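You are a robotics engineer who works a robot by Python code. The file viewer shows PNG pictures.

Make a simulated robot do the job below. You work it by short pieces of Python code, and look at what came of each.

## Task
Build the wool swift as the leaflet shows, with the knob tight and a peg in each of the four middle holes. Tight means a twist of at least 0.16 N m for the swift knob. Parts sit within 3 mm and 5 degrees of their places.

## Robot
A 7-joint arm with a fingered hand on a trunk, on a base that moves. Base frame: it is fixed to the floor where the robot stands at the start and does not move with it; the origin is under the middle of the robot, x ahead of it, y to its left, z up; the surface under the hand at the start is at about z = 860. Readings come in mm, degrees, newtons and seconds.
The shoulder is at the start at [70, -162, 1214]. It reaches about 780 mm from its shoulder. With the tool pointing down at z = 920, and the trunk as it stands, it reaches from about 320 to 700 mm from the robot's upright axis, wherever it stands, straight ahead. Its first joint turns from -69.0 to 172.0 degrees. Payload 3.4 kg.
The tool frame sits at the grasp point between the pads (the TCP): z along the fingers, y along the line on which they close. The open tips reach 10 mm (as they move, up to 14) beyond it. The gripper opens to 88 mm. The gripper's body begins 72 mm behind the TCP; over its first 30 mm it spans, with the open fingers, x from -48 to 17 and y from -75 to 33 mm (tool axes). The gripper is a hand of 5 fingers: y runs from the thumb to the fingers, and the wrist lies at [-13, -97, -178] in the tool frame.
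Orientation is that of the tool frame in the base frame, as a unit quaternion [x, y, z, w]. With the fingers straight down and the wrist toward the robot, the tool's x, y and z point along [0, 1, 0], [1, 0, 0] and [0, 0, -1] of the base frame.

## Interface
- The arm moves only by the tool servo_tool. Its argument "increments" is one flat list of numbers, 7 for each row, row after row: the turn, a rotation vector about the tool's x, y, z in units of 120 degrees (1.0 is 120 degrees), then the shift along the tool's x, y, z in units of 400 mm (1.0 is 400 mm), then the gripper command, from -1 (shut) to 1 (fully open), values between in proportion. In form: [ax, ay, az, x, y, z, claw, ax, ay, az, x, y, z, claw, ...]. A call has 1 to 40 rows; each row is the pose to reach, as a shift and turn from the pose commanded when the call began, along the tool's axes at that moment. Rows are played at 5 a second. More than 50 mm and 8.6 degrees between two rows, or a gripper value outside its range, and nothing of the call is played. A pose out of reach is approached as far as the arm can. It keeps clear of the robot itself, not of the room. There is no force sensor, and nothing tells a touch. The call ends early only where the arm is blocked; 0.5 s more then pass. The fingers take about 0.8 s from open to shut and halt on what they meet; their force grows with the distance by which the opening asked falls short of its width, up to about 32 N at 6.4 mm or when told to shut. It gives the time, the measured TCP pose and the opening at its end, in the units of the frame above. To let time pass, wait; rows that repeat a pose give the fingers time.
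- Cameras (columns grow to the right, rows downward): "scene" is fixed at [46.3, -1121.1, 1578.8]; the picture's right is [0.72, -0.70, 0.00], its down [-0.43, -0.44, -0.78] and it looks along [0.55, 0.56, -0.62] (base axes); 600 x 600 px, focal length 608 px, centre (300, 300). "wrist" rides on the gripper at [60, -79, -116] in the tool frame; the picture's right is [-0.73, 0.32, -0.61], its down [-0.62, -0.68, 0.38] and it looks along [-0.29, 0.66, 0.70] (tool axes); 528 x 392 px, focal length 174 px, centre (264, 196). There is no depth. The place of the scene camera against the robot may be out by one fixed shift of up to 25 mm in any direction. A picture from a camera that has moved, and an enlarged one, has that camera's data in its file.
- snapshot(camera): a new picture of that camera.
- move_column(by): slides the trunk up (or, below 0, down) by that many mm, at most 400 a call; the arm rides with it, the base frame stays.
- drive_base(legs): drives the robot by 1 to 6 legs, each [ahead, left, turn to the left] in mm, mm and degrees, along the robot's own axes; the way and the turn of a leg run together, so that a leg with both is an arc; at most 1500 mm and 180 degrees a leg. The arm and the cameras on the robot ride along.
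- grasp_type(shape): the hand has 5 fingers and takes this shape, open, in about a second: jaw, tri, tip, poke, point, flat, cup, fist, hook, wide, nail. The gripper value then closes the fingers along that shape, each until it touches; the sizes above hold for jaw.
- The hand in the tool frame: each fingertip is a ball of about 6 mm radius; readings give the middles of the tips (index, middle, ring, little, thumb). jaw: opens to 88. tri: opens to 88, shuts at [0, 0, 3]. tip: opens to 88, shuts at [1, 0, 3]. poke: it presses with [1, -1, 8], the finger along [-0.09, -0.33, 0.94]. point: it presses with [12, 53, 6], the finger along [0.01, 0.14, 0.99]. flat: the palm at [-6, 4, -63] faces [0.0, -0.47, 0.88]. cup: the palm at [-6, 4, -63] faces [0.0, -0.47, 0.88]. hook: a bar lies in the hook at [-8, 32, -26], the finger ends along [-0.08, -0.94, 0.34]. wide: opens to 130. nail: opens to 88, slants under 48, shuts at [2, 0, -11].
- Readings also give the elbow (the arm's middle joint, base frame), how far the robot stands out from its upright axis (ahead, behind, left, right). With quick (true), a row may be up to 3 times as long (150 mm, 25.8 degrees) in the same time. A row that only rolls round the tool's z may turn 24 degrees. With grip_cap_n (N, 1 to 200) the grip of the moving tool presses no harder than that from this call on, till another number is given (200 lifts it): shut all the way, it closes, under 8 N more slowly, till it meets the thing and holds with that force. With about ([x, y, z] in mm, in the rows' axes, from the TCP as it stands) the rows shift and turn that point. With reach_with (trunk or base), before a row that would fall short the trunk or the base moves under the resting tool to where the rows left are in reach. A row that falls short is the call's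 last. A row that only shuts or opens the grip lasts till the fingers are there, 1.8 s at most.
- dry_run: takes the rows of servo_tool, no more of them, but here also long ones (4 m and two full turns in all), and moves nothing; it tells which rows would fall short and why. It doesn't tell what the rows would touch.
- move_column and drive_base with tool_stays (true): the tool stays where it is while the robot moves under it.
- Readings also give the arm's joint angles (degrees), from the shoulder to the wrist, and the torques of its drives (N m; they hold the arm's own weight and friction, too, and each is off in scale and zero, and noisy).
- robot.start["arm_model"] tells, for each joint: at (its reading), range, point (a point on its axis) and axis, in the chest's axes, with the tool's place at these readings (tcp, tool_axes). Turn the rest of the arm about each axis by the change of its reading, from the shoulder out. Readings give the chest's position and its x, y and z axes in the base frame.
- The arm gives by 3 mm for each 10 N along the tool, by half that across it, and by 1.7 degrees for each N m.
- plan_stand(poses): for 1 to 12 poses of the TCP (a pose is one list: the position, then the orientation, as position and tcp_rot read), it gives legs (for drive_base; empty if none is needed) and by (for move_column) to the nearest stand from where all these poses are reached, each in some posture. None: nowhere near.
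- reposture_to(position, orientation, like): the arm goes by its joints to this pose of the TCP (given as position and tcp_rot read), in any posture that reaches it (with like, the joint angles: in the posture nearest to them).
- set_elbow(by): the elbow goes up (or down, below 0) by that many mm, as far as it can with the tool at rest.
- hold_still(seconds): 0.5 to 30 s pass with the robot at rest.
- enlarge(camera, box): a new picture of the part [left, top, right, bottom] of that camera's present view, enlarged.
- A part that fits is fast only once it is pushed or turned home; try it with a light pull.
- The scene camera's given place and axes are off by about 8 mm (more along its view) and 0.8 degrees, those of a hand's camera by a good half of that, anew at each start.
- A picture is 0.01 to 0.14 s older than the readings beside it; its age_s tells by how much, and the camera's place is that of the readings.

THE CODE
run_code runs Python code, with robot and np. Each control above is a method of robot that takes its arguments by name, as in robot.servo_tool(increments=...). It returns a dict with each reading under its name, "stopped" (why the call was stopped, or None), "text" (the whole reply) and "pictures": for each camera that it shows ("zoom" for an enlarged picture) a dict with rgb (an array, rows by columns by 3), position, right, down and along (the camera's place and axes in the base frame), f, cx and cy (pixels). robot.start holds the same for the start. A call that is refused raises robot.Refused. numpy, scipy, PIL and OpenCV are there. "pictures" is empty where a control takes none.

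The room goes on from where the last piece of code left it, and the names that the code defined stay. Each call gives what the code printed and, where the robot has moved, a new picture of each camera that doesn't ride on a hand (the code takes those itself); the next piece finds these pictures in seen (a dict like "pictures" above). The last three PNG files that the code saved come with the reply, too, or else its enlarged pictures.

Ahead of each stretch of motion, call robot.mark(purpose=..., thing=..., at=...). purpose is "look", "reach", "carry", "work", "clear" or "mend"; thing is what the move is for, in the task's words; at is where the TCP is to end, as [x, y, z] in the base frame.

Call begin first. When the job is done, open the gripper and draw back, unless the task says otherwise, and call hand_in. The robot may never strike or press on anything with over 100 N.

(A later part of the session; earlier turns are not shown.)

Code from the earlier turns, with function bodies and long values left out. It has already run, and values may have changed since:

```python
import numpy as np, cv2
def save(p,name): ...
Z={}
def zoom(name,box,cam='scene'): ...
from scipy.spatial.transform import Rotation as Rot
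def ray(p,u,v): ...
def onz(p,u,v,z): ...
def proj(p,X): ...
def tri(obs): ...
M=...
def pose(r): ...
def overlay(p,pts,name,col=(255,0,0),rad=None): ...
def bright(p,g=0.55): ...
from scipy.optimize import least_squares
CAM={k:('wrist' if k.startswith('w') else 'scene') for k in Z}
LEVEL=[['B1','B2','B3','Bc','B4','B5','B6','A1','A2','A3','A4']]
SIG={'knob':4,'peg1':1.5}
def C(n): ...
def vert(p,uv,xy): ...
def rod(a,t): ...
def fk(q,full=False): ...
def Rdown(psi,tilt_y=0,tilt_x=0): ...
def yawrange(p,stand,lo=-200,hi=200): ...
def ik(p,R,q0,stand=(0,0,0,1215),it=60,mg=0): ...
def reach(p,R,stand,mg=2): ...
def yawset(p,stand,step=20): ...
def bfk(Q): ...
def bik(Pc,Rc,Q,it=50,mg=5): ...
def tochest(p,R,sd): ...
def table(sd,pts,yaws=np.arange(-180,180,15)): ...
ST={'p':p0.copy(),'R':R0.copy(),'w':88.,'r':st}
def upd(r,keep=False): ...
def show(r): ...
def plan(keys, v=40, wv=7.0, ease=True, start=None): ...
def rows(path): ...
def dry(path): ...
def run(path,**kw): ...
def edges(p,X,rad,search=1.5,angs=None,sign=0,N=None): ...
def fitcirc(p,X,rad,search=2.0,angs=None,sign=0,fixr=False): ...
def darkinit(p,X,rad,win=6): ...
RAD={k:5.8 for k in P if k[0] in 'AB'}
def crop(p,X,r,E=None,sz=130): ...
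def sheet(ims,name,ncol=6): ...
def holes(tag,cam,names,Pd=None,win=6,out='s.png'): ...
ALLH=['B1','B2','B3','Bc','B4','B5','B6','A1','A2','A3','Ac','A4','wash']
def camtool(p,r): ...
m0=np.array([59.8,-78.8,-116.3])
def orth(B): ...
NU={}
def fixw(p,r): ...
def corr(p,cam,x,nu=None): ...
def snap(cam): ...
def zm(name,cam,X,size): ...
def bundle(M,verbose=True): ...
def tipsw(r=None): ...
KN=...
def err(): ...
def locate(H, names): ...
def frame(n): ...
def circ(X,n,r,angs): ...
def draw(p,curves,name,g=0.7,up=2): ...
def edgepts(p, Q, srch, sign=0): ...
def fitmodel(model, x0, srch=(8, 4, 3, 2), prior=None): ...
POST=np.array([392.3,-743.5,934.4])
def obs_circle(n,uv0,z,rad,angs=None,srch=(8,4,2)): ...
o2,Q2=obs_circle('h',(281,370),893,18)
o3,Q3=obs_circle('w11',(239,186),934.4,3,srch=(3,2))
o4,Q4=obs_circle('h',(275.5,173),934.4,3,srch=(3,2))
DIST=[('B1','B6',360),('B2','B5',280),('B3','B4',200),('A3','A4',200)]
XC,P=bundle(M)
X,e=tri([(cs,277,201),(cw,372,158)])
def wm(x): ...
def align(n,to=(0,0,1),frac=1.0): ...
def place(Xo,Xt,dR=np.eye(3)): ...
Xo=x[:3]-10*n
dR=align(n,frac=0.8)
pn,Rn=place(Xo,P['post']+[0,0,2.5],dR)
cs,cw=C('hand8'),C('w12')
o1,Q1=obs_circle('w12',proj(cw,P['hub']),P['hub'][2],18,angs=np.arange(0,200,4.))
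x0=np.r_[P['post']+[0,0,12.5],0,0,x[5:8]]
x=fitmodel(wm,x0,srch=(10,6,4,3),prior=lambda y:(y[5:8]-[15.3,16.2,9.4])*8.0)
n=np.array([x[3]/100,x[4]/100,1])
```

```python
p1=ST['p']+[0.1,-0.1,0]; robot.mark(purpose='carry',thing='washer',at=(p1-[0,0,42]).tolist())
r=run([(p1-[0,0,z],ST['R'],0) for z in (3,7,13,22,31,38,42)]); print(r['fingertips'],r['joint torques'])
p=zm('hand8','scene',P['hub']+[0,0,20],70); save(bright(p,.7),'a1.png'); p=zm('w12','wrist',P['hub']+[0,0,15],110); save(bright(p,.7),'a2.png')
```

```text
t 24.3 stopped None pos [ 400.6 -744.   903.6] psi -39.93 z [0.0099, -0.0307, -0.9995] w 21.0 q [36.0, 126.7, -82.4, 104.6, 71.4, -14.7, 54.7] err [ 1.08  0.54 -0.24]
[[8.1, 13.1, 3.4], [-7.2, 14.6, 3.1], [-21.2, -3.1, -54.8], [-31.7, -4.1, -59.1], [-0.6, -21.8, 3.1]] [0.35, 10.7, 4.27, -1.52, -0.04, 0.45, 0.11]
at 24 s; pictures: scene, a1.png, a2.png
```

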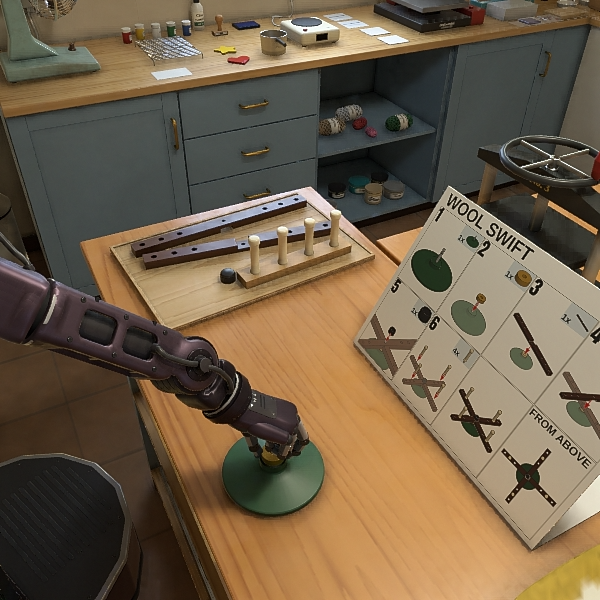

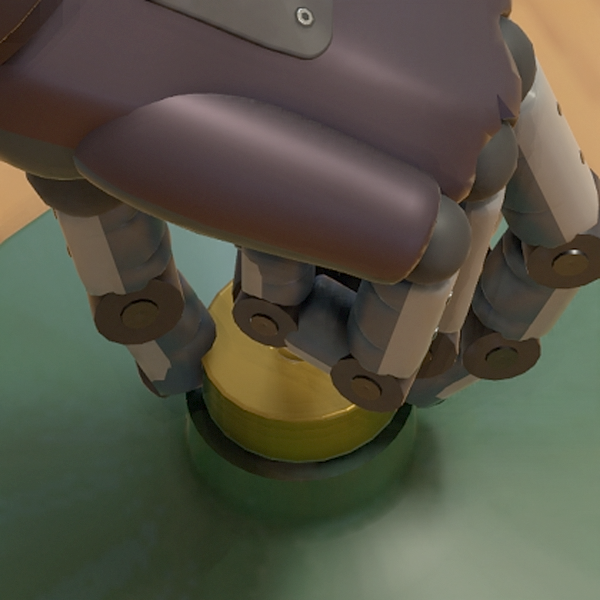

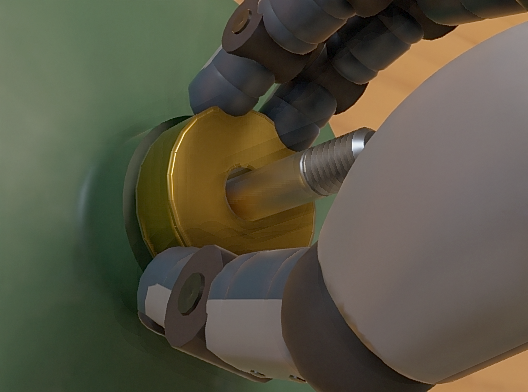

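```python
def axis2(names,Pd=None):
    Pd=Pd or P; Q=np.array([Pd[k] for k in names]); d=np.linalg.svd(Q-Q.mean(0))[2][0]; return d*np.sign(d@(Q[-1]-Q[0]))
dA=axis2(['A1','A2','A3','A4']); aA=np.degrees(np.arctan2(dA[1],dA[0])); psiA=aA+90
gA=P['Ac']+27*dA; gA[2]=881; print(aA,gA)
p1=ST['p'].copy(); R1=ST['R']
rel=[(p1,R1,46)]*3
up=plan([(p1+[0,0,50],Rdown(-38),46),(np.array([520,-590,1005]),Rdown(5),46),(np.array([690,-375,1005]),Rdown(55),46),(gA+[0,0,50],Rdown(psiA),46)],v=45,wv=8,start=rel[-1])
r=robot.dry_run(increments=rows(rel+up)); print(len(rel+up),r['text'])
if 'every row is in reach' in r['text']:
    robot.mark(purpose='clear',thing='washer',at=(p1+[0,0,50]).tolist())
    run([(p1,R1,46)])
    robot.mark(purpose='reach',thing='lower arm (notch up)',at=gA.tolist())
    r=run(up); print(r['fingertips'],r['elbow'])
    save(snap('wrist'),'w.png'); H=holes('w13','wrist',ALLH[:-1])
    p=zm('s13','scene',P['hub']+[0,0,15],60); save(p,'a1.png')
```

```text
-25.23829985976188 [ 741.42 -321.09  881.  ]
20 every row is in reach
fingertips at the last pose, as now bent (base frame): [[741.0, -306.0, 928.0], [755.0, -310.0, 927.0], [760.0, -332.0, 986.0], [768.0, -338.0, 990.0], [734.0, -340.0, 928.0]]
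t 25.8 stopped None pos [ 401.9 -743.8  904. ] psi -39.93 z [0.0099, -0.0307, -0.9995] w 45.2 q [36.3, 126.6, -82.4, 104.7, 71.0, -14.9, 55.0] err [2.38 0.74 0.16]
t 30.2 stopped None pos [ 743.5 -321.3  933. ] psi 64.59 z [0.0024, 0.0015, -1.0] w 45.2 q [79.3, 45.8, -69.9, 65.1, 103.5, -70.7, -45.2] err [ 2.08 -0.21  2.  ]
[[8.5, 28.5, 3.9], [-7.9, 29.1, 3.3], [-20.8, -6.2, -46.6], [-29.9, -6.9, -52.2], [0.0, -30.0, 1.9]] [460.3, -487.2, 1079.2]
B1 [ 563.92 -182.85  886.66] [ 1.83 -0.9   0.  ] r 5.90 e 0.02 60
B2 [ 602.66 -192.25  886.66] [ 1.74 -0.93  0.  ] r 5.90 e 0.02 60
B3 [ 641.36 -201.65  886.68] [ 1.7  -0.97  0.  ] r 5.89 e 0.02 60
Bc [ 737.93 -224.98  886.65] [ 1.29 -0.95  0.  ] r 4.50 e 0.03 60
B4 [ 832.58 -250.52  886.62] [-0.99 -3.17  0.  ] r 5.60 e 0.35 45
B5 [ 874.93 -255.07  886.62] [2.62 1.63 0.  ] r 5.40 e 0.23 51
B6 [ 908.47 -261.57  886.62] [-2.62  4.43  0.  ] r 5.92 e 0.28 51
A1 out
A2 [ 592.43 -250.69  886.61] [ 1.78 -0.63  0.  ] r 5.92 e 0.02 60
A3 [ 628.47 -267.66  886.59] [ 1.72 -0.61  0.  ] r 5.92 e 0.02 60
Ac [ 718.53 -310.05  877.36] [ 1.53 -0.47  0.  ] r 4.51 e 0.04 60
A4 [ 802.47 -353.81  886.62] [-4.45 -1.8   0.  ] r 5.87 e 0.28 52
at 30 s; pictures: scene, w.png, s.png, a1.png
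```

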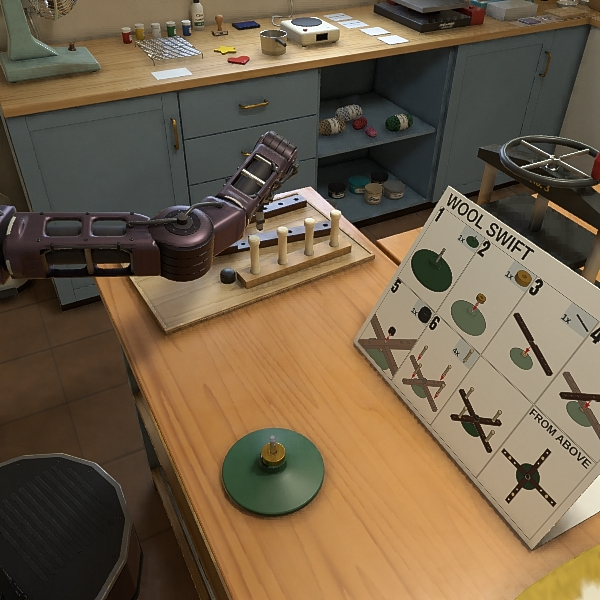

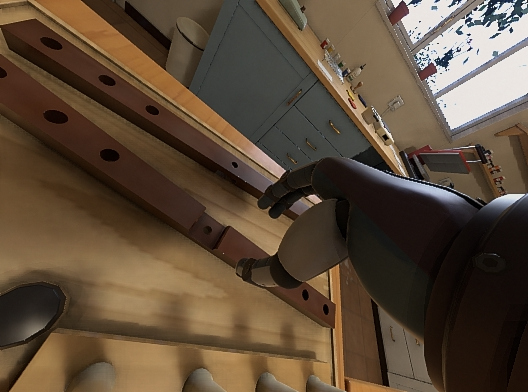

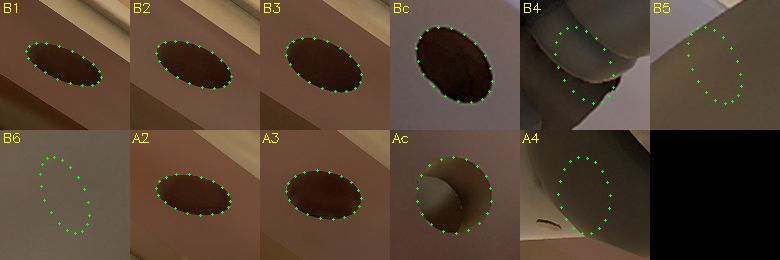

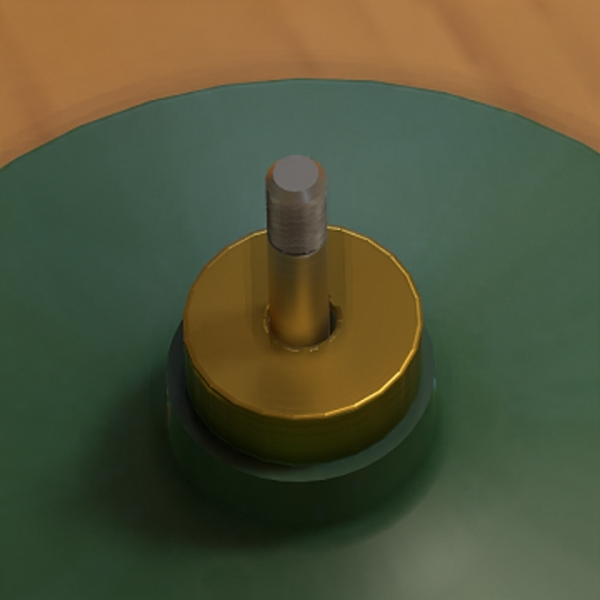

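```python
for k in ['B1','B2','B3','Bc','A2','A3','Ac']: M[k].append(H[k])
RAD.update(A5=5.9,A6=5.9); 
for k in RAD:
    if k not in('Ac','Bc','wash'): RAD[k]=5.93
RAD.update(Ac=4.52,Bc=4.52)
src=None
_old=bundle
def bundle(M,verbose=True):
    names=list(M); X0=np.array([P[k] if k in P else tri([(C(n),u,v) for n,u,v in M[k]])[0] for k in names])
    used={n for k in names for n,u,v in M[k]}|{k[0] for k in KN}
    G=sorted({Z[n]['grp'] for n in used if CAM[n]=='wrist'}); o=12+6*len(G)
    Bs={n:orth(np.array([Z[n]['right'],Z[n]['down'],Z[n]['along']],float).T) for n in used}
    def res(x):
        r=list(x[:3]/18)+list(x[3:6]/0.6)+list(x[6:9]/3.5)+list(x[9:12]/0.4)
        nu=x[12:o].reshape(-1,6); r+=list((nu/[.6,.6,.6,.06,.06,.06]).ravel())
        D={g:x[6:12]+nu[i] for i,g in enumerate(G)}; D[None]=x[:6]
        RR={g:Rot.from_rotvec(np.radians(d[3:])).as_matrix() for g,d in D.items()}
        def pj(n,X):
            p=Z[n]; g=p.get('grp'); q=RR[g].T@(Bs[n].T@(X-p['position'])-D[g][:3]); return np.array([p['cx'],p['cy']])+p['f']*q[:2]/q[2],q[2]
        Xs=dict(zip(names,x[o:].reshape(-1,3)))
        for k in names:
            for n,u,v in M[k]:
                r+=list((pj(n,Xs[k])[0]-[u,v])/(SIG.get(k,1)*max(0.4,Z[n]['f']*(0.0004 if CAM[n]=='wrist' else 0.0001))))
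        for n,u,v,X,s in KN:
            a,dd=pj(n,X); r+=list((a-[u,v])*dd/Z[n]['f']/s/1.3)
        for L in LEVEL:
            z=np.array([Xs[k][2] for k in L if k in Xs]); r+=list((z-z.mean())/0.1)
        for a,b,d in DIST: r.append((np.linalg.norm(Xs[a]-Xs[b])-d)/0.15)
        return np.array(r)
    s=least_squares(res,np.r_[XC,np.zeros(o-12),X0.ravel()],loss='soft_l1')
    x=s.x; Pn=dict(zip(names,x[o:].reshape(-1,3)))
    NU.update({g:x[12+6*i:18+6*i] for i,g in enumerate(G)})
    sd=np.sqrt(np.diag(np.linalg.inv(s.jac.T@s.jac)))
    if verbose:
        print('cost',s.cost,'scene',x[:6],'wrist',x[6:12]); print('sd',sd[:12]); print({g:NU[g].round(2).tolist() for g in G})
        for i,k in enumerate(names): print(k,Pn[k],sd[o+3*i:o+3+3*i],[round(float(np.linalg.norm(proj(corr(Z[n],CAM[n],x),Pn[k])-[u,v])),1) for n,u,v in M[k]])
    return x[:12],Pn
SIG.update(knob=8,peg1=4)
XC,P=bundle(M)
def toolseen(n):
    p=Z[n]; B=orth(np.array([p['right'],p['down'],p['along']]).T); return p['position']+B@NU[p['grp']][:3]-p['tR']@m0
print(toolseen('w13Ac'),ST['p'])
dA=axis2(['A1','A2','A3','A4']); aA=np.degrees(np.arctan2(dA[1],dA[0])); print(aA)
overlay(bright(corr(snap('wrist'),'wrist',XC)),list(tipsw()),'a2.png',rad=6)
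```

```text
cost 16.97546541134517 scene [ 9.64  2.13 15.92 -0.49  0.93 -0.07] wrist [-1.74 -0.6   6.13  0.33  0.48 -0.37]
sd [1.91 1.48 1.02 0.07 0.09 0.07 0.52 0.47 0.64 0.08 0.06 0.08]
{0.0: [0.27, 0.05, -0.42, -0.07, -0.0, -0.04], 2.7: [-0.01, -0.53, 0.22, 0.04, -0.02, -0.01], 4.5: [0.01, -0.15, 0.64, 0.03, 0.01, 0.01], 5.9: [-0.09, 0.99, 0.31, -0.01, 0.01, 0.04], 21.2: [-0.03, 0.1, -0.06, -0.01, -0.0, -0.0], 30.2: [-0.18, -0.14, -0.6, 0.0, 0.01, -0.0]}
B1 [ 562.64 -181.7   885.86] [0.45 0.46 0.59] [0.1, 0.2, 0.1, 0.0]
B2 [ 601.56 -191.1   885.86] [0.44 0.48 0.58] [0.1, 0.1, 0.1, 0.0, 0.0]
B3 [ 640.45 -200.46  885.84] [0.44 0.5  0.58] [0.2, 0.3, 0.0, 0.1, 0.1]
Bc [ 737.65 -223.89  885.84] [0.44 0.61 0.59] [0.1, 0.3, 0.1, 0.1, 0.1]
B4 [ 834.91 -247.29  885.83] [0.44 0.74 0.59] [0.1, 0.2, 0.0, 0.1]
B5 [ 873.78 -256.67  885.83] [0.45 0.8  0.59] [0.1, 0.2, 0.1, 0.2]
B6 [ 912.66 -266.01  885.84] [0.45 0.86 0.59] [0.0, 0.3, 0.1, 0.1]
A1 [ 555.14 -232.89  885.85] [0.43 0.44 0.58] [0.1, 0.1, 0.2, 0.2, 0.2]
A2 [ 591.29 -249.91  885.83] [0.42 0.46 0.58] [0.1, 0.1, 0.0, 0.2, 0.1, 0.1]
A3 [ 627.49 -266.95  885.8 ] [0.42 0.48 0.57] [0.1, 0.1, 0.1, 0.3, 0.3, 0.1]
Ac [ 718.01 -309.59  876.61] [0.44 0.58 0.6 ] [0.1, 0.3, 0.1, 0.1]
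A4 [ 808.3  -352.21  885.84] [0.47 0.7  0.58] [0.3, 0.1, 0.2]
wash [ 511.13 -351.74  877.74] [0.45 0.43 0.57] [0.1, 0.5, 0.1, 0.2]
peg1 [ 663.98 -407.36  961.1 ] [0.96 1.01 1.06] [1.1, 2.2]
knob [ 625.97 -372.09  885.54] [1.34 1.37 1.64] [1.0, 1.6]
hub [ 395.67 -744.68  892.69] [0.83 0.65 1.1 ] [0.0, 0.1]
post [ 395.67 -744.73  933.78] [0.82 0.67 1.01] [0.0, 0.0]
[ 742.87 -321.5   933.28] [ 741.42 -321.09  931.  ]
-25.237208442823384
at 30 s; pictures: a2.png
```

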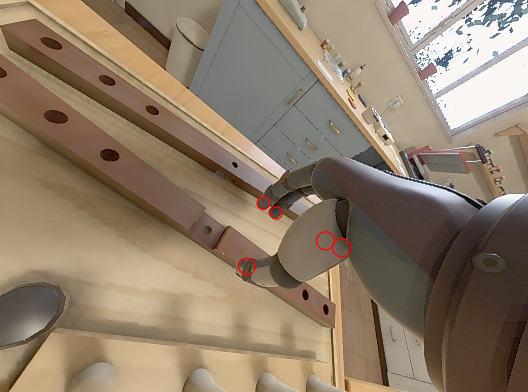

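```python
zm('w13n','wrist',P['Ac'],88)
gA=P['Ac']+27*dA; gA[2]=880.6; off=toolseen('w13Ac')-ST['p']; RA=Rdown(aA+90+0.1)
robot.mark(purpose='reach',thing='lower arm (notch up)',at=gA.tolist())
r=run(plan([(gA-off,RA,46)],v=22)); print(r['fingertips'],r['joint torques'],r['elbow'])
H=holes('w14','wrist',['A2','A3','Ac','B1','B2','B3','Bc']); locate(H,[k for k in H])
save(snap('wrist'),'w.png'); save(bright(Z['w13n']),'a1.png')
```

```text
t 31.4 stopped None pos [ 742.1 -322.8  879.8] psi 64.59 z [0.0024, 0.0015, -1.0] w 45.2 q [72.9, 45.2, -69.4, 64.3, 102.4, -65.6, -48.5] err [ 1.12 -2.1   1.48]
[[8.5, 28.5, 3.9], [-7.9, 29.1, 3.3], [-20.8, -6.2, -46.6], [-29.9, -6.9, -52.2], [0.0, -30.0, 1.9]] [13.73, 2.82, 4.57, 1.99, 0.3, 0.39, 0.1] [459.2, -485.1, 1052.6]
A2 [ 590.99 -250.76  885.83] [-0.3  -0.85  0.  ] r 6.00 e 0.02 60
A3 [ 627.5  -267.98  885.8 ] [ 0.02 -1.03  0.  ] r 6.01 e 0.02 60
Ac [ 718.64 -310.95  876.61] [ 0.63 -1.36  0.  ] r 4.52 e 0.09 60
B1 out
B2 [ 601.34 -191.34  885.86] [-0.22 -0.24  0.  ] r 5.99 e 0.02 60
B3 [ 640.6  -200.81  885.84] [ 0.15 -0.35  0.  ] r 6.00 e 0.03 60
Bc [ 738.69 -224.54  885.84] [ 1.04 -0.65  0.  ] r 4.57 e 0.03 60
tool by sight [ 741.71 -320.47  878.79] rot [-0.01 -0.01 -0.03] res 0.4891376023091141
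at 31 s; pictures: scene, s.png, w.png, a1.png
```

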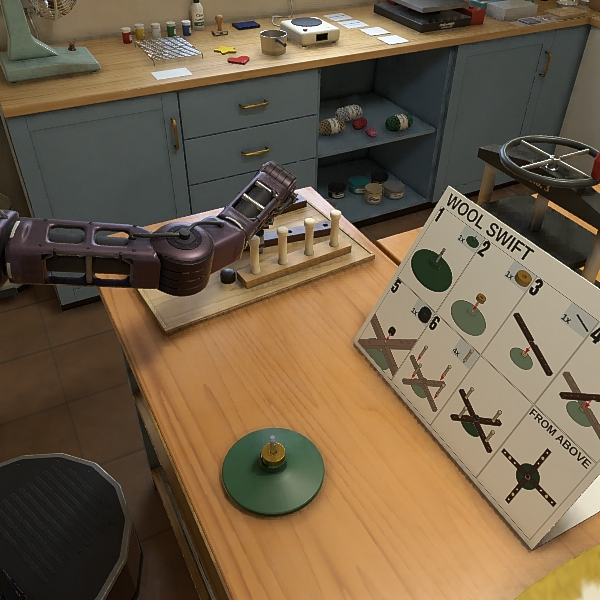

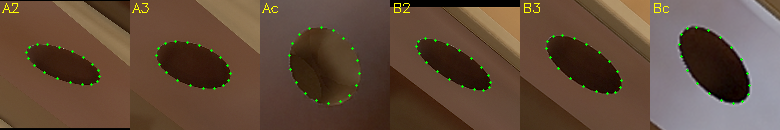

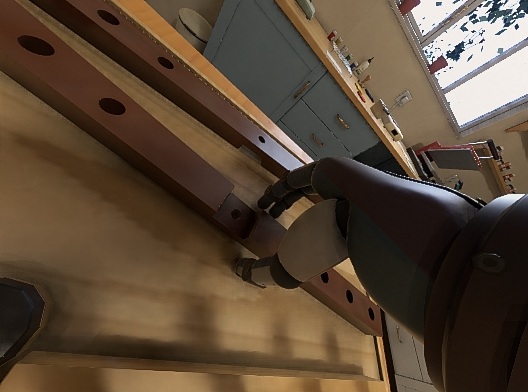

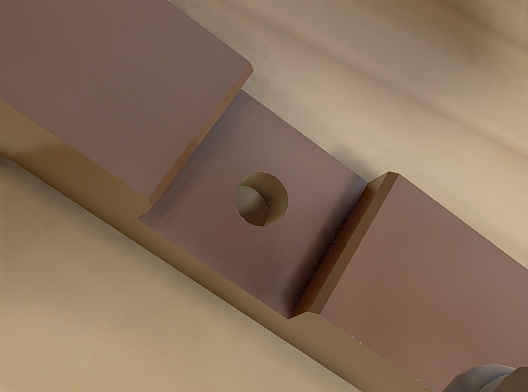

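```python
p1=ST['p']+[0.2,-0.4,1.8]
r=run([(p1,RA,40),(p1,RA,0)],grip_cap_n=25); print(r['fingertips'],r['joint torques'])
H=holes('w15','wrist',['A2','A3','Ac','B2','B3','Bc']); locate(H,['B2','B3','Bc'])
p=zm('w15h','wrist',ST['p']-10*dA,100); overlay(bright(C('w15h')),tipsw(),'a2.png',rad=6)
for k in ['A2','A3','Ac']: print(k,onz(C(H[k][0]),*H[k][1:],P[k][2])-P[k])
```

```text
t 33.2 stopped None pos [ 742.3 -322.3  879. ] psi 64.59 z [0.0024, 0.0015, -1.0] w 20.2 q [73.0, 45.2, -69.4, 64.1, 102.5, -65.8, -48.6] err [ 1.12 -1.2  -1.12]
[[8.0, 17.3, 2.7], [-7.8, 16.2, 2.6], [-21.2, -6.5, -50.7], [-29.9, -7.0, -55.2], [0.4, -17.7, 1.8]] [14.59, 2.42, 4.83, 1.81, 0.41, 0.35, 0.07]
A2 [ 592.16 -252.45  885.83] [ 0.86 -2.54  0.  ] r 5.89 e 0.02 60
A3 [ 627.91 -269.47  885.8 ] [ 0.43 -2.52  0.  ] r 5.89 e 0.02 60
Ac [ 717.34 -311.85  876.61] [-0.67 -2.26  0.  ] r 4.47 e 0.06 60
B2 [ 602.46 -193.74  885.86] [ 0.9  -2.64  0.  ] r 5.88 e 0.02 60
B3 [ 640.97 -203.03  885.84] [ 0.52 -2.57  0.  ] r 5.88 e 0.03 60
Bc [ 737.19 -226.29  885.84] [-0.46 -2.41  0.  ] r 4.48 e 0.03 60
tool by sight [ 741.91 -321.27  879.98] rot [ 0.    0.   -0.01] res 0.1151633633892797
A2 [-0.13 -0.47  0.  ]
A3 [-0.22 -0.61  0.  ]
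Ac [-0.46 -0.8   0.  ]
at 33 s; pictures: scene, s.png, a2.png
```

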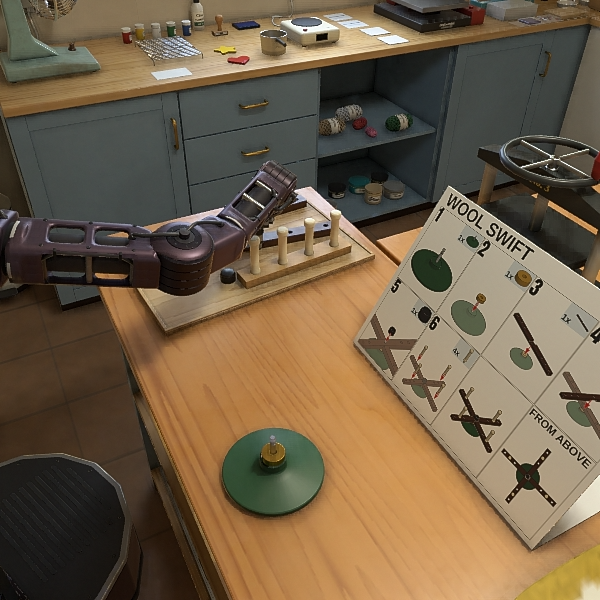

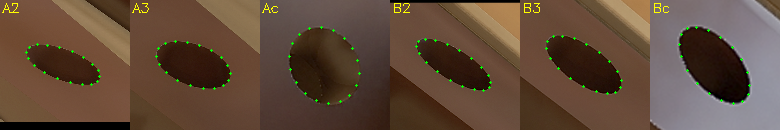

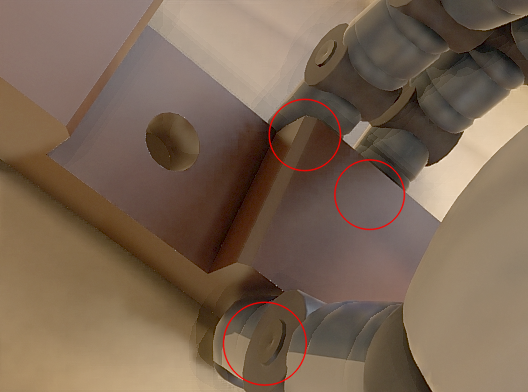

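```python
robot.mark(purpose='carry',thing='lower arm (notch up)',at=[396,-772,960])
r=run(plan([(ST['p']+[0,0,40],RA,0)],v=16)); print(r['fingertips'],r['joint torques'])
def barR(yaw,pitch,roll): return Rot.from_euler('ZYX',[yaw,pitch,roll],degrees=True).as_matrix()
def barcurve(x,Q): return x[:3]+np.asarray(Q,float)@barR(*x[3:6]).T
def seg(a,b,n=14): return np.linspace(a,b,n)
def barpics(tag,cam,x,ss,size=None):
    out={}
    for s in ss:
        X=barcurve(x,[[s,0,0]])[0]; b=corr(snap(cam),cam,XC); u,v=proj(b,X); H_,W_=b['rgb'].shape[:2]
        if 8<u<W_-8 and 8<v<H_-8: zm('%s_%d'%(tag,s),cam,X,size or (110 if cam=='wrist' else 100)); out[s]='%s_%d'%(tag,s)
    return out
def barmodel(pics,kind,near=-1,extra=None):
    cams={s:C(n) for s,n in pics}if False else None
    L=[]
    for s,n in pics:
        c=C(n); A=np.arange(0,360,8.)
        if s==0:
            L.append((c,circ([0,0,-9.2 if kind=='A' else 0],[0,0,1],4.52,A)))
            if CAM[n]=='wrist':
                for y in (-14,14): L.append((c,seg([-34,y,0],[-18,y,0],8)))
                if kind=='A':
                    for y in (-14,14): L.append((c,seg([-8,y,-9.2],[10,y,-9.2],8)))
        else:
            L.append((c,circ([s,0,0],[0,0,1],5.95,A)))
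            if CAM[n]=='wrist':
                for y in (-14,14): L.append((c,seg([s-14,y,0],[s+14,y,0],8)))
                L.append((c,seg([s-10,near*14,-18],[s+10,near*14,-18],6)))
    return lambda x:[(c,barcurve(x,Q)) for c,Q in L]
def barinit(pics,x,kind,win=8):
    obs=[]
    for s,n in pics:
        c=C(n); loc=[s,0,-9.2 if (s==0 and kind=='A') else 0]; X=barcurve(x,[loc])[0]; rad=4.52 if s==0 else 5.95
        obs.append((c,loc,proj(c,darkinit(c,X,rad,win))))
    f=lambda y:np.r_[np.concatenate([proj(c,barcurve(y,[l])[0])-uv for c,l,uv in obs]),(y-x)*[.3,.3,.3,.5,.5,3]]
    s=least_squares(f,x,loss='soft_l1',f_scale=2); print('init',s.x,s.fun[:2*len(obs)].round(0)); return s.x
def showfit(model,x,name='s.png',ncol=3):
    cs=[]; 
    for c,Q in model(x):
        if not any(c is d for d in cs): cs.append(c)
    ims=[cv2.resize(draw(c,[Q for d,Q in model(x) if d is c],None,up=1),(528,392) if c['rgb'].shape[0]==392 else (392,392)) for c in cs]
    ims=[np.pad(i,((0,0),(0,528-i.shape[1]),(0,0))) for i in ims]; sheet(ims,name,min(ncol,len(ims)))
xb=np.r_[P['Ac'][:2]+[-0.4,-0.8],885.8+40,aA,0,0]
pk=list(barpics('w16','wrist',xb,[-140,-100,0,140,180]).items()); print(pk)
xb=barinit(pk,xb,'A'); md=barmodel(pk,'A'); xb=fitmodel(md,xb,srch=(6,4,2)); showfit(md,xb)
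save(snap('wrist'),'w.png')
```

```text
t 34.5 stopped None pos [ 742.2 -320.4  919.1] psi 64.59 z [0.0024, 0.0015, -1.0] w 19.6 q [76.9, 45.7, -68.3, 65.6, 102.0, -69.9, -45.4] err [ 1.02  0.7  -1.02]
[[8.0, 17.3, 2.7], [-7.8, 16.2, 2.6], [-20.7, -4.8, -54.3], [-31.0, -6.1, -59.3], [0.4, -17.7, 1.8]] [14.99, 1.48, 5.02, 1.57, 0.49, 0.38, 0.05]
[(-140, 'w16_-140'), (-100, 'w16_-100'), (0, 'w16_0'), (140, 'w16_140'), (180, 'w16_180')]
init [ 717.77 -309.53  923.7   -25.55   -2.32    0.23] [ -1.   1.   5.  -8.  -2.   5.  -3.   2.  12. -30.]
fit [ 717.44 -309.71  923.38  -25.48   -2.98    0.05] median px 0.2 322
at 35 s; pictures: scene, s.png, w.png
```

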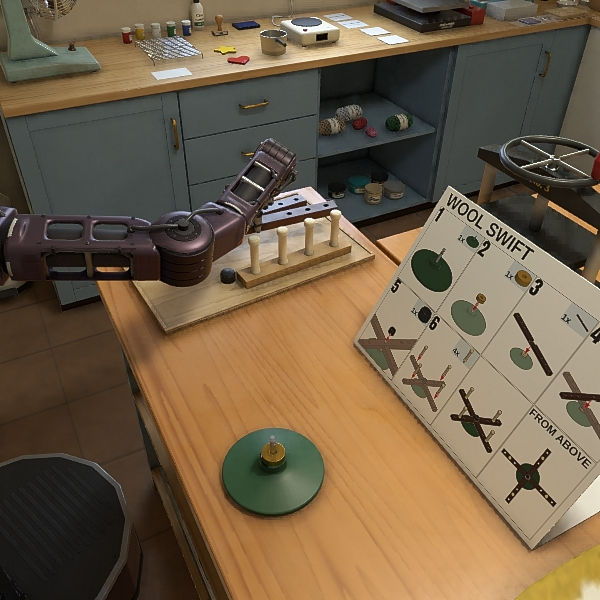

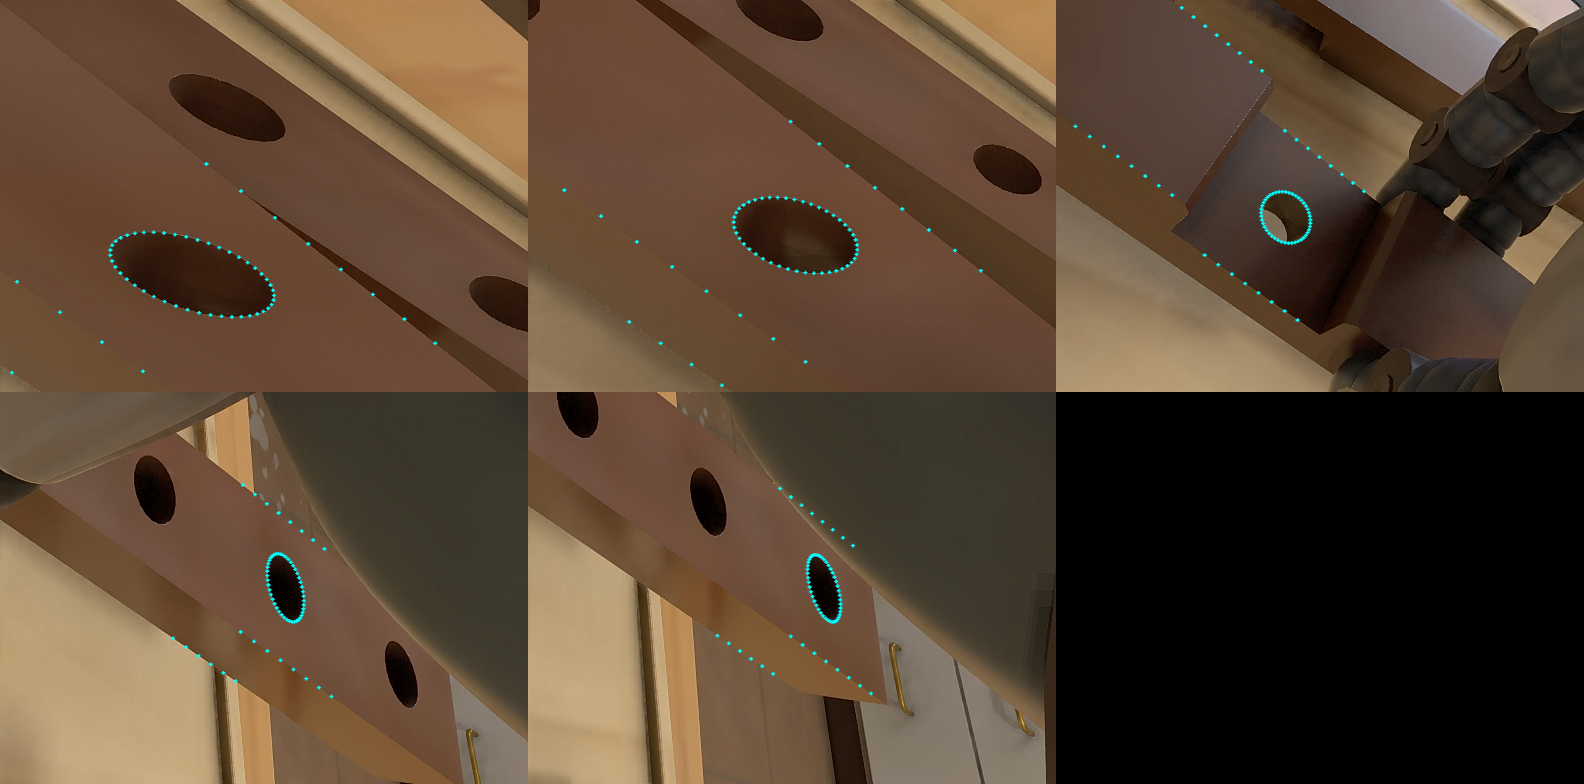

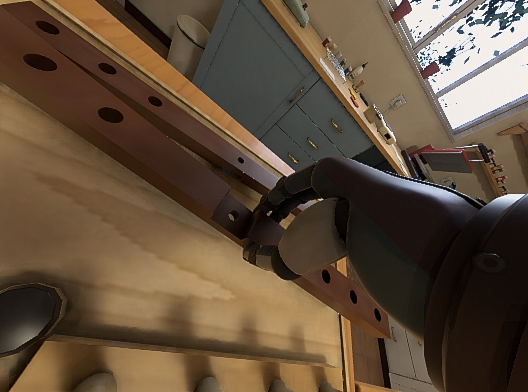

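```python
pk=list(barpics('w16','wrist',xb,[-140,-100,0,140]).items())
md=barmodel(pk,'A'); xb=fitmodel(md,xb,srch=(6,4,2))
def inhand(xb):
    tp=Z[pk[0][1]]['tp']; p=Z[pk[0][1]]; tR=p['tR']; B=orth(np.array([p['right'],p['down'],p['along']]).T)
    tp=p['position']+B@NU.get(p['grp'],np.zeros(6))[:3]-tR@m0
    return tR.T@(xb[:3]-tp), tR.T@barR(*xb[3:6])
hp,hR=inhand(xb); print(hp,hR)
def toolfor(X,yaw,pitch=0,roll=0):
    R=barR(yaw,pitch,roll)@hR.T; return np.array(X)-R@hp,R
yawA=-195
pE,RE=toolfor([P['post'][0],P['post'][1],P['post'][2]+18+25],yawA); print(pE)
def midR(yaw): return barR(yaw,0,0)@hR.T
keys=[(np.array([735,-325,1010]),midR(-30),0),(np.array([640,-430,1035]),midR(-65),0),(np.array([500,-610,1025]),midR(-125),0),(np.array([400,-715,1000]),midR(-175),0),(pE,RE,0)]
path=plan(keys,v=36,wv=6.5); dry(path);
```

```text
fit [ 717.45 -309.7   923.39  -25.47   -2.98    0.07] median px 0.2 267
[26.93 -0.68 -4.29] [[-1.   -0.    0.05]
 [-0.    1.   -0.  ]
 [-0.05 -0.   -1.  ]]
[ 369.71 -738.53  971.12]
30 every row is in reach
fingertips at the last pose, as now bent (base frame): [[374.0, -756.0, 969.0], [358.0, -752.0, 968.0], [349.0, -727.0, 1024.0], [339.0, -723.0, 1029.0], [375.0, -720.0, 969.0]]
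at 35 s; pictures: scene, 315_zoom.png, 318_zoom.png, 321_zoom.png
```

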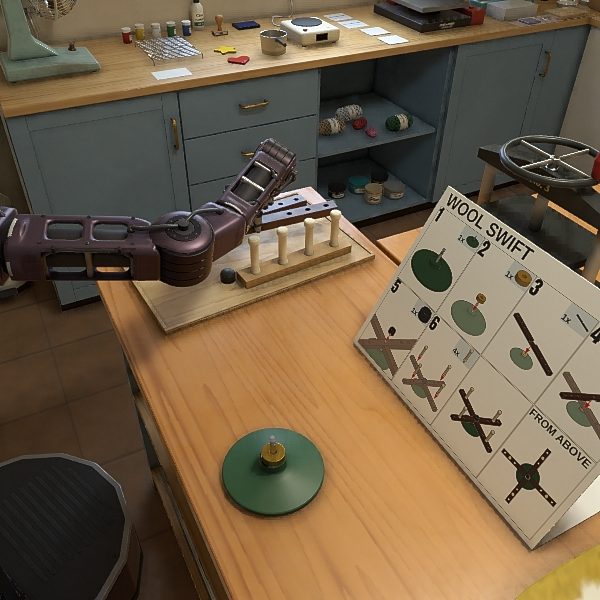

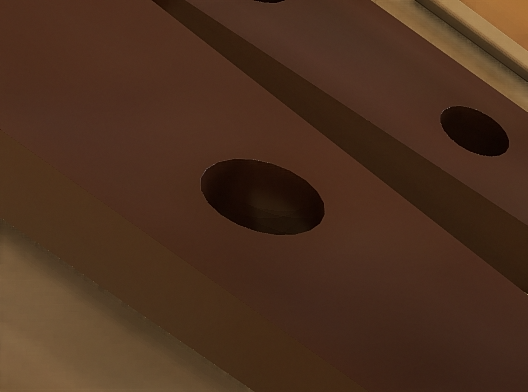

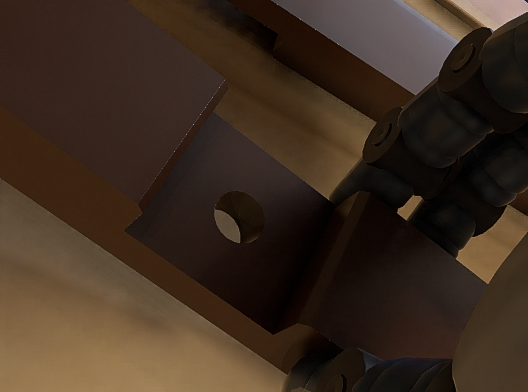

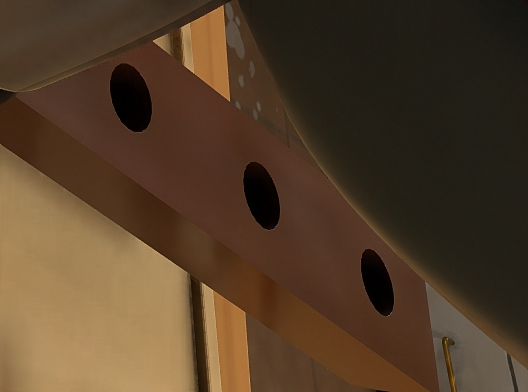

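```python
robot.mark(purpose='carry',thing='lower arm (notch up)',at=pE.tolist())
r=run(path,grip_cap_n=30); print(r['fingertips'],r['elbow'])
save(snap('wrist'),'w.png')
tp,tR=pose(r); Rb=tR@hR; xb=np.r_[tp+tR@hp,Rot.from_matrix(Rb).as_euler('ZYX',degrees=True)]
pk=list(barpics('w17','wrist',xb,[-140,-100,0,140]).items())
xb=barinit(pk,xb,'A',win=12); md=barmodel(pk,'A'); xb=fitmodel(md,xb,srch=(6,4,2)); showfit(md,xb,ncol=2)
print(inhand(xb))
```

```text
t 41.8 stopped None pos [ 369.  -738.5  972.6] psi -104.71 z [0.0454, -0.0079, -0.9989] w 17.3 q [34.3, 128.9, -62.6, 111.0, 74.5, -67.7, 112.8] err [-0.71  0.03  1.48]
[[8.5, 16.2, 3.5], [-6.5, 16.3, 3.2], [-20.7, -4.0, -55.7], [-31.7, -5.3, -59.0], [2.8, -18.3, 2.4]] [145.1, -569.1, 1262.1]
init [ 395.51 -738.58  976.95  167.47    2.46   -0.03] [   1.    1. -101.  -55.    3.   35.   -1.   -1.]
fit [ 395.42 -738.1   977.59  167.55    2.67   -0.81] median px 0.42 22
(array([25.79, -7.  , -3.99]), array([[-1.  ,  0.04,  0.  ],
       [ 0.04,  1.  ,  0.01],
       [-0.  ,  0.01, -1.  ]]))
at 42 s; pictures: scene, w.png, s.png
```

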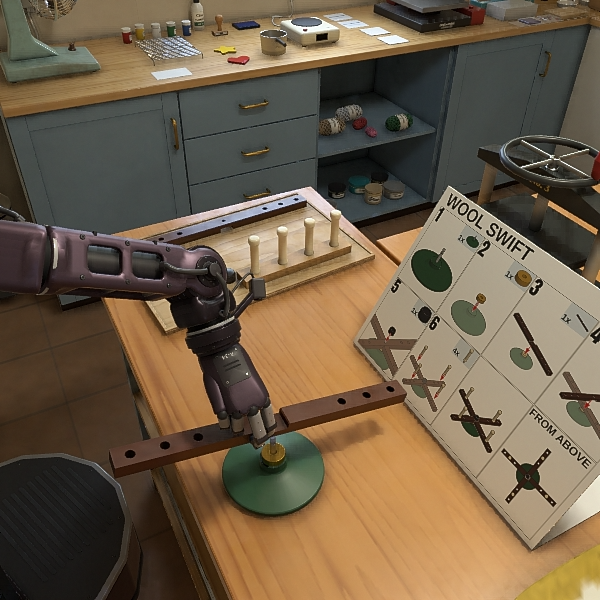

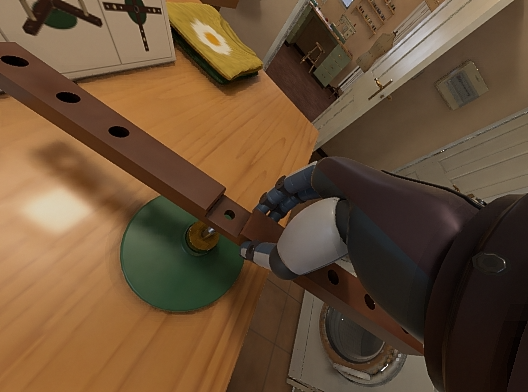

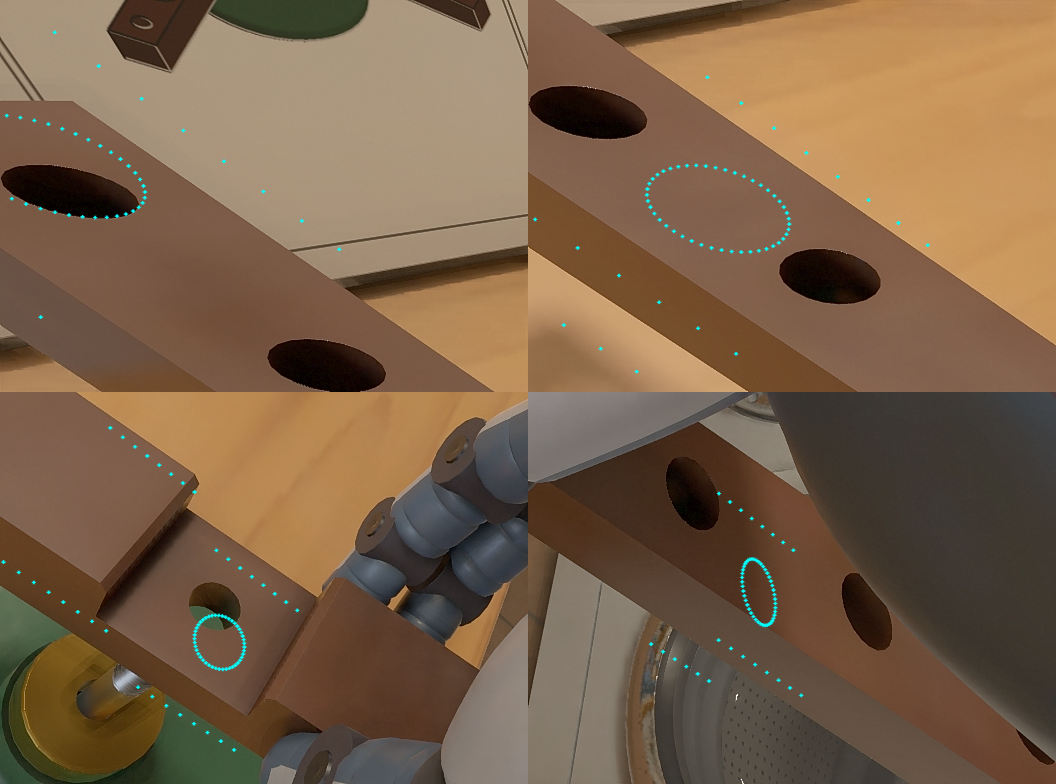

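```python
def barcoarse(obs,x,kind):
    f=lambda y:np.r_[np.concatenate([proj(c,barcurve(y,[[s,0,-9.2 if (s==0 and kind=='A') else 0]])[0])-uv for c,s,uv in obs]),(y[5]-x[5])*1]
    s=least_squares(f,x); print('coarse',s.x,s.fun.round(1)); return s.x
cs=corr(snap('scene'),'scene',XC); cw=corr(snap('wrist'),'wrist',XC)
obs=[(cs,180,(130,454)),(cs,140,(165,445)),(cs,100,(198,437)),(cs,-100,(342,401)),(cs,-140,(367,394)),(cs,-180,(391,388)),(cw,-180,(15,61)),(cw,-140,(68,97)),(cw,-100,(119,132)),(cw,0,(231,215)),(cw,100,(334,277)),(cw,140,(370,302))]
xb[5]=0; xb=barcoarse(obs,xb,'A')
pk=list(barpics('w17','wrist',xb,[-140,-100,0,100]).items()); ps=list(barpics('s17','scene',xb,[-180,-100,100,180]).items())
xb=barinit(pk+ps,xb,'A',win=4); md=barmodel(pk+ps,'A'); xb=fitmodel(md,xb,srch=(6,4,2)); showfit(md,xb,ncol=3)
print(inhand(xb))
```

```text
coarse [ 397.62 -746.86  973.03  161.76   -9.87    0.02] [ 0.1 -0.1  0.1  0.   0.3 -0.3 -0.3 -0.5 -0.4  0.3 -0.7  0.3 -0.4 -0.3  0.6  0.3  0.4 -0.2 -0.5 -0.3 -0.2  0.2  0.1 -0.2  0. ]
init [ 397.8  -747.05  972.16  161.72   -9.91    0.01] [ 1. -0.  0.  3.  1.  1. -0.  1.  1. -1.  1. -1.  2. -0.  2. -0.]
fit [ 397.36 -747.14  972.32  161.68   -9.97   -1.85] median px 0.17 361
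(array([29.71,  1.27,  1.42]), array([[-0.97, -0.07,  0.22],
       [-0.06,  1.  ,  0.04],
       [-0.22,  0.02, -0.98]]))
at 42 s; pictures: s.png
```

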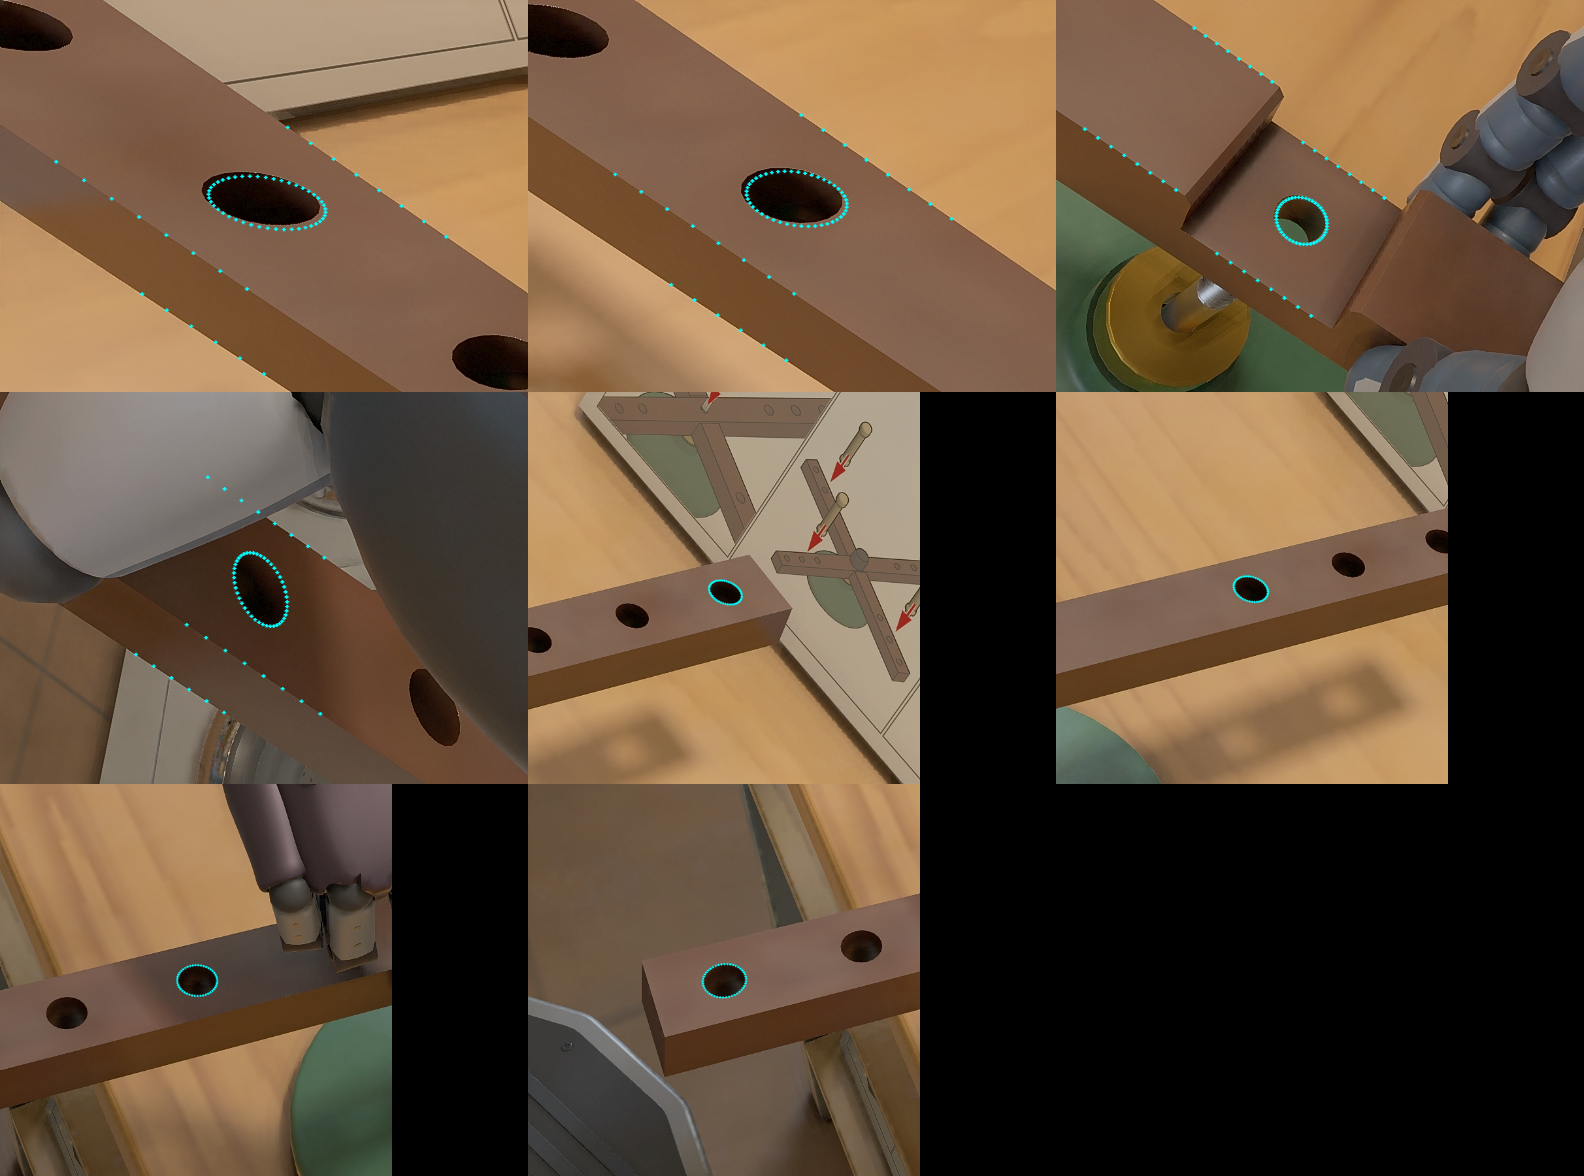

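```python
zW=P['hub'][2]+10
oW,QW=obs_circle('s13',(302,322),zW,15.5,srch=(6,3,2)); WC=onz(C('s13'),*oW[1:],zW); print(WC)
def jointfit(pics,kind,xb,fixed,srch=(6,4,2),sig=1.0):
    # bar pose + offset of this wrist view; fixed: list of (picture name, world curve)
    g=ST['r']['time_s']; NU.pop(g,None)
    md0=barmodel(pics,kind); F=[(C(n),Q) for n,Q in fixed]
    def md(x):
        return [(c,Q-x[6:9] if 'grp' in c else Q) for c,Q in md0(x[:6])+F]
    x=fitmodel(md,np.r_[xb[:6],0,0,0],srch=srch,prior=lambda y:y[6:9]/sig)
    showfit(md,x,ncol=3)
    n=[n for s,n in pics if CAM[n]=='wrist'][0]; B=orth(np.array([Z[n]['right'],Z[n]['down'],Z[n]['along']]).T); NU[g]=np.r_[B.T@x[6:9],0,0,0]
    return x[:6]
zm('w17p','wrist',WC,88); c=C('w17p')
draw(c,[circ(WC,[0,0,1],15.5,np.arange(0,360,30.)),circ(WC,[0,0,1],13,[0,3,6]),circ(P['hub'],[0,0,1],18,np.arange(0,360,10.)),P['post']],'a1.png');
```

```text
fit [ 396.17 -744.6    15.78] median px 0.29 70
[ 396.17 -744.6   902.69]
at 42 s; pictures: a1.png
```

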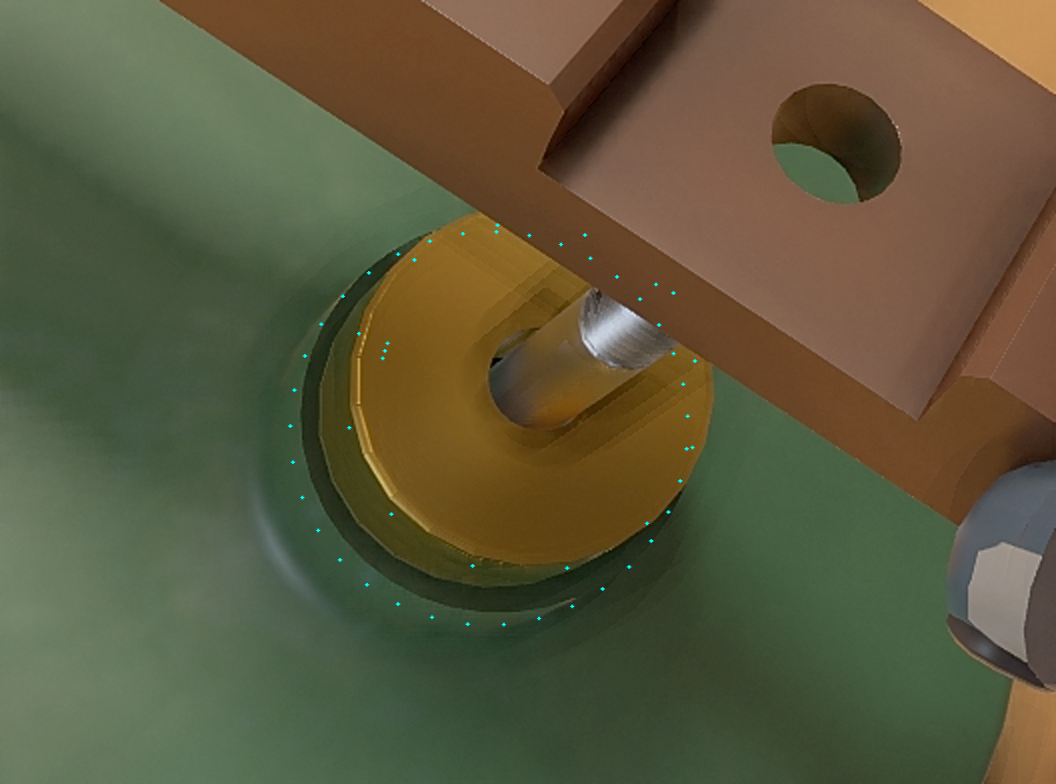

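```python
def pickoff(n,X,rad,angs,uv0=None,srch=(10,5,2)):
    c=corr(Z[n],'wrist',XC,np.zeros(6)); X0=X if uv0 is None else onz(c,*uv0,X[2])
    x=fitmodel(lambda x:[(c,circ([x[0],x[1],X[2]],[0,0,1],rad,angs))],X0[:2],srch=srch); return np.r_[x,X[2]]
c=C('w17p'); uvh=proj(c,P['hub'])+[6,-8]
Xh=pickoff('w17p',P['hub'],18,np.arange(-20,120,4.),uvh,srch=(3,2)); print(Xh-P['hub'])
def jointfit(pics,kind,xb,fixed,d0=np.zeros(3),srch=(4,3,2),sig=1.0):
    g=ST['r']['time_s']; NU.pop(g,None)
    md0=barmodel(pics,kind); F=[(C(n),Q) for n,Q in fixed]
    def md(x):
        return [(c,Q-x[6:9] if 'grp' in c else Q) for c,Q in md0(x[:6])+F]
    x=fitmodel(md,np.r_[xb[:6],d0],srch=srch,prior=lambda y:y[6:9]/sig)
    showfit(md,x,ncol=3)
    n=[n for s,n in pics if CAM[n]=='wrist'][0]; B=orth(np.array([Z[n]['right'],Z[n]['down'],Z[n]['along']]).T); NU[g]=np.r_[B.T@x[6:9],0,0,0]
    return x[:6]
fx=[('w17p',circ(P['hub'],[0,0,1],18,np.arange(-20,120,3.))),('w17p',circ(WC,[0,0,1],15.8,np.arange(130,200,3.)))]
d0=P['hub']-Xh
xb1=jointfit(pk+ps,'A',xb+np.r_[d0*0.7,0,0,0],fx,d0,srch=(6,4,3,2))
print('hole bottom',barcurve(xb1,[[0,0,-18]]),'post',P['post'],toolseen('w17p'),ST['p']); print(inhand(xb1))
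```

```text
fit [ 395.23 -745.96] median px 0.11 35
[-0.44 -1.28  0.  ]
fit [ 398.07 -746.21  971.    161.69   -9.95   -2.      0.14    0.85   -1.68] median px 0.23 504
hole bottom [[ 395.32 -744.64  953.28]] post [ 395.67 -744.73  933.78] [ 369.05 -737.51  970.66] [ 369.71 -738.53  971.12]
(array([30.26,  1.05,  1.09]), array([[-0.97, -0.07,  0.22],
       [-0.06,  1.  ,  0.04],
       [-0.22,  0.03, -0.98]]))
at 42 s; pictures: s.png
```

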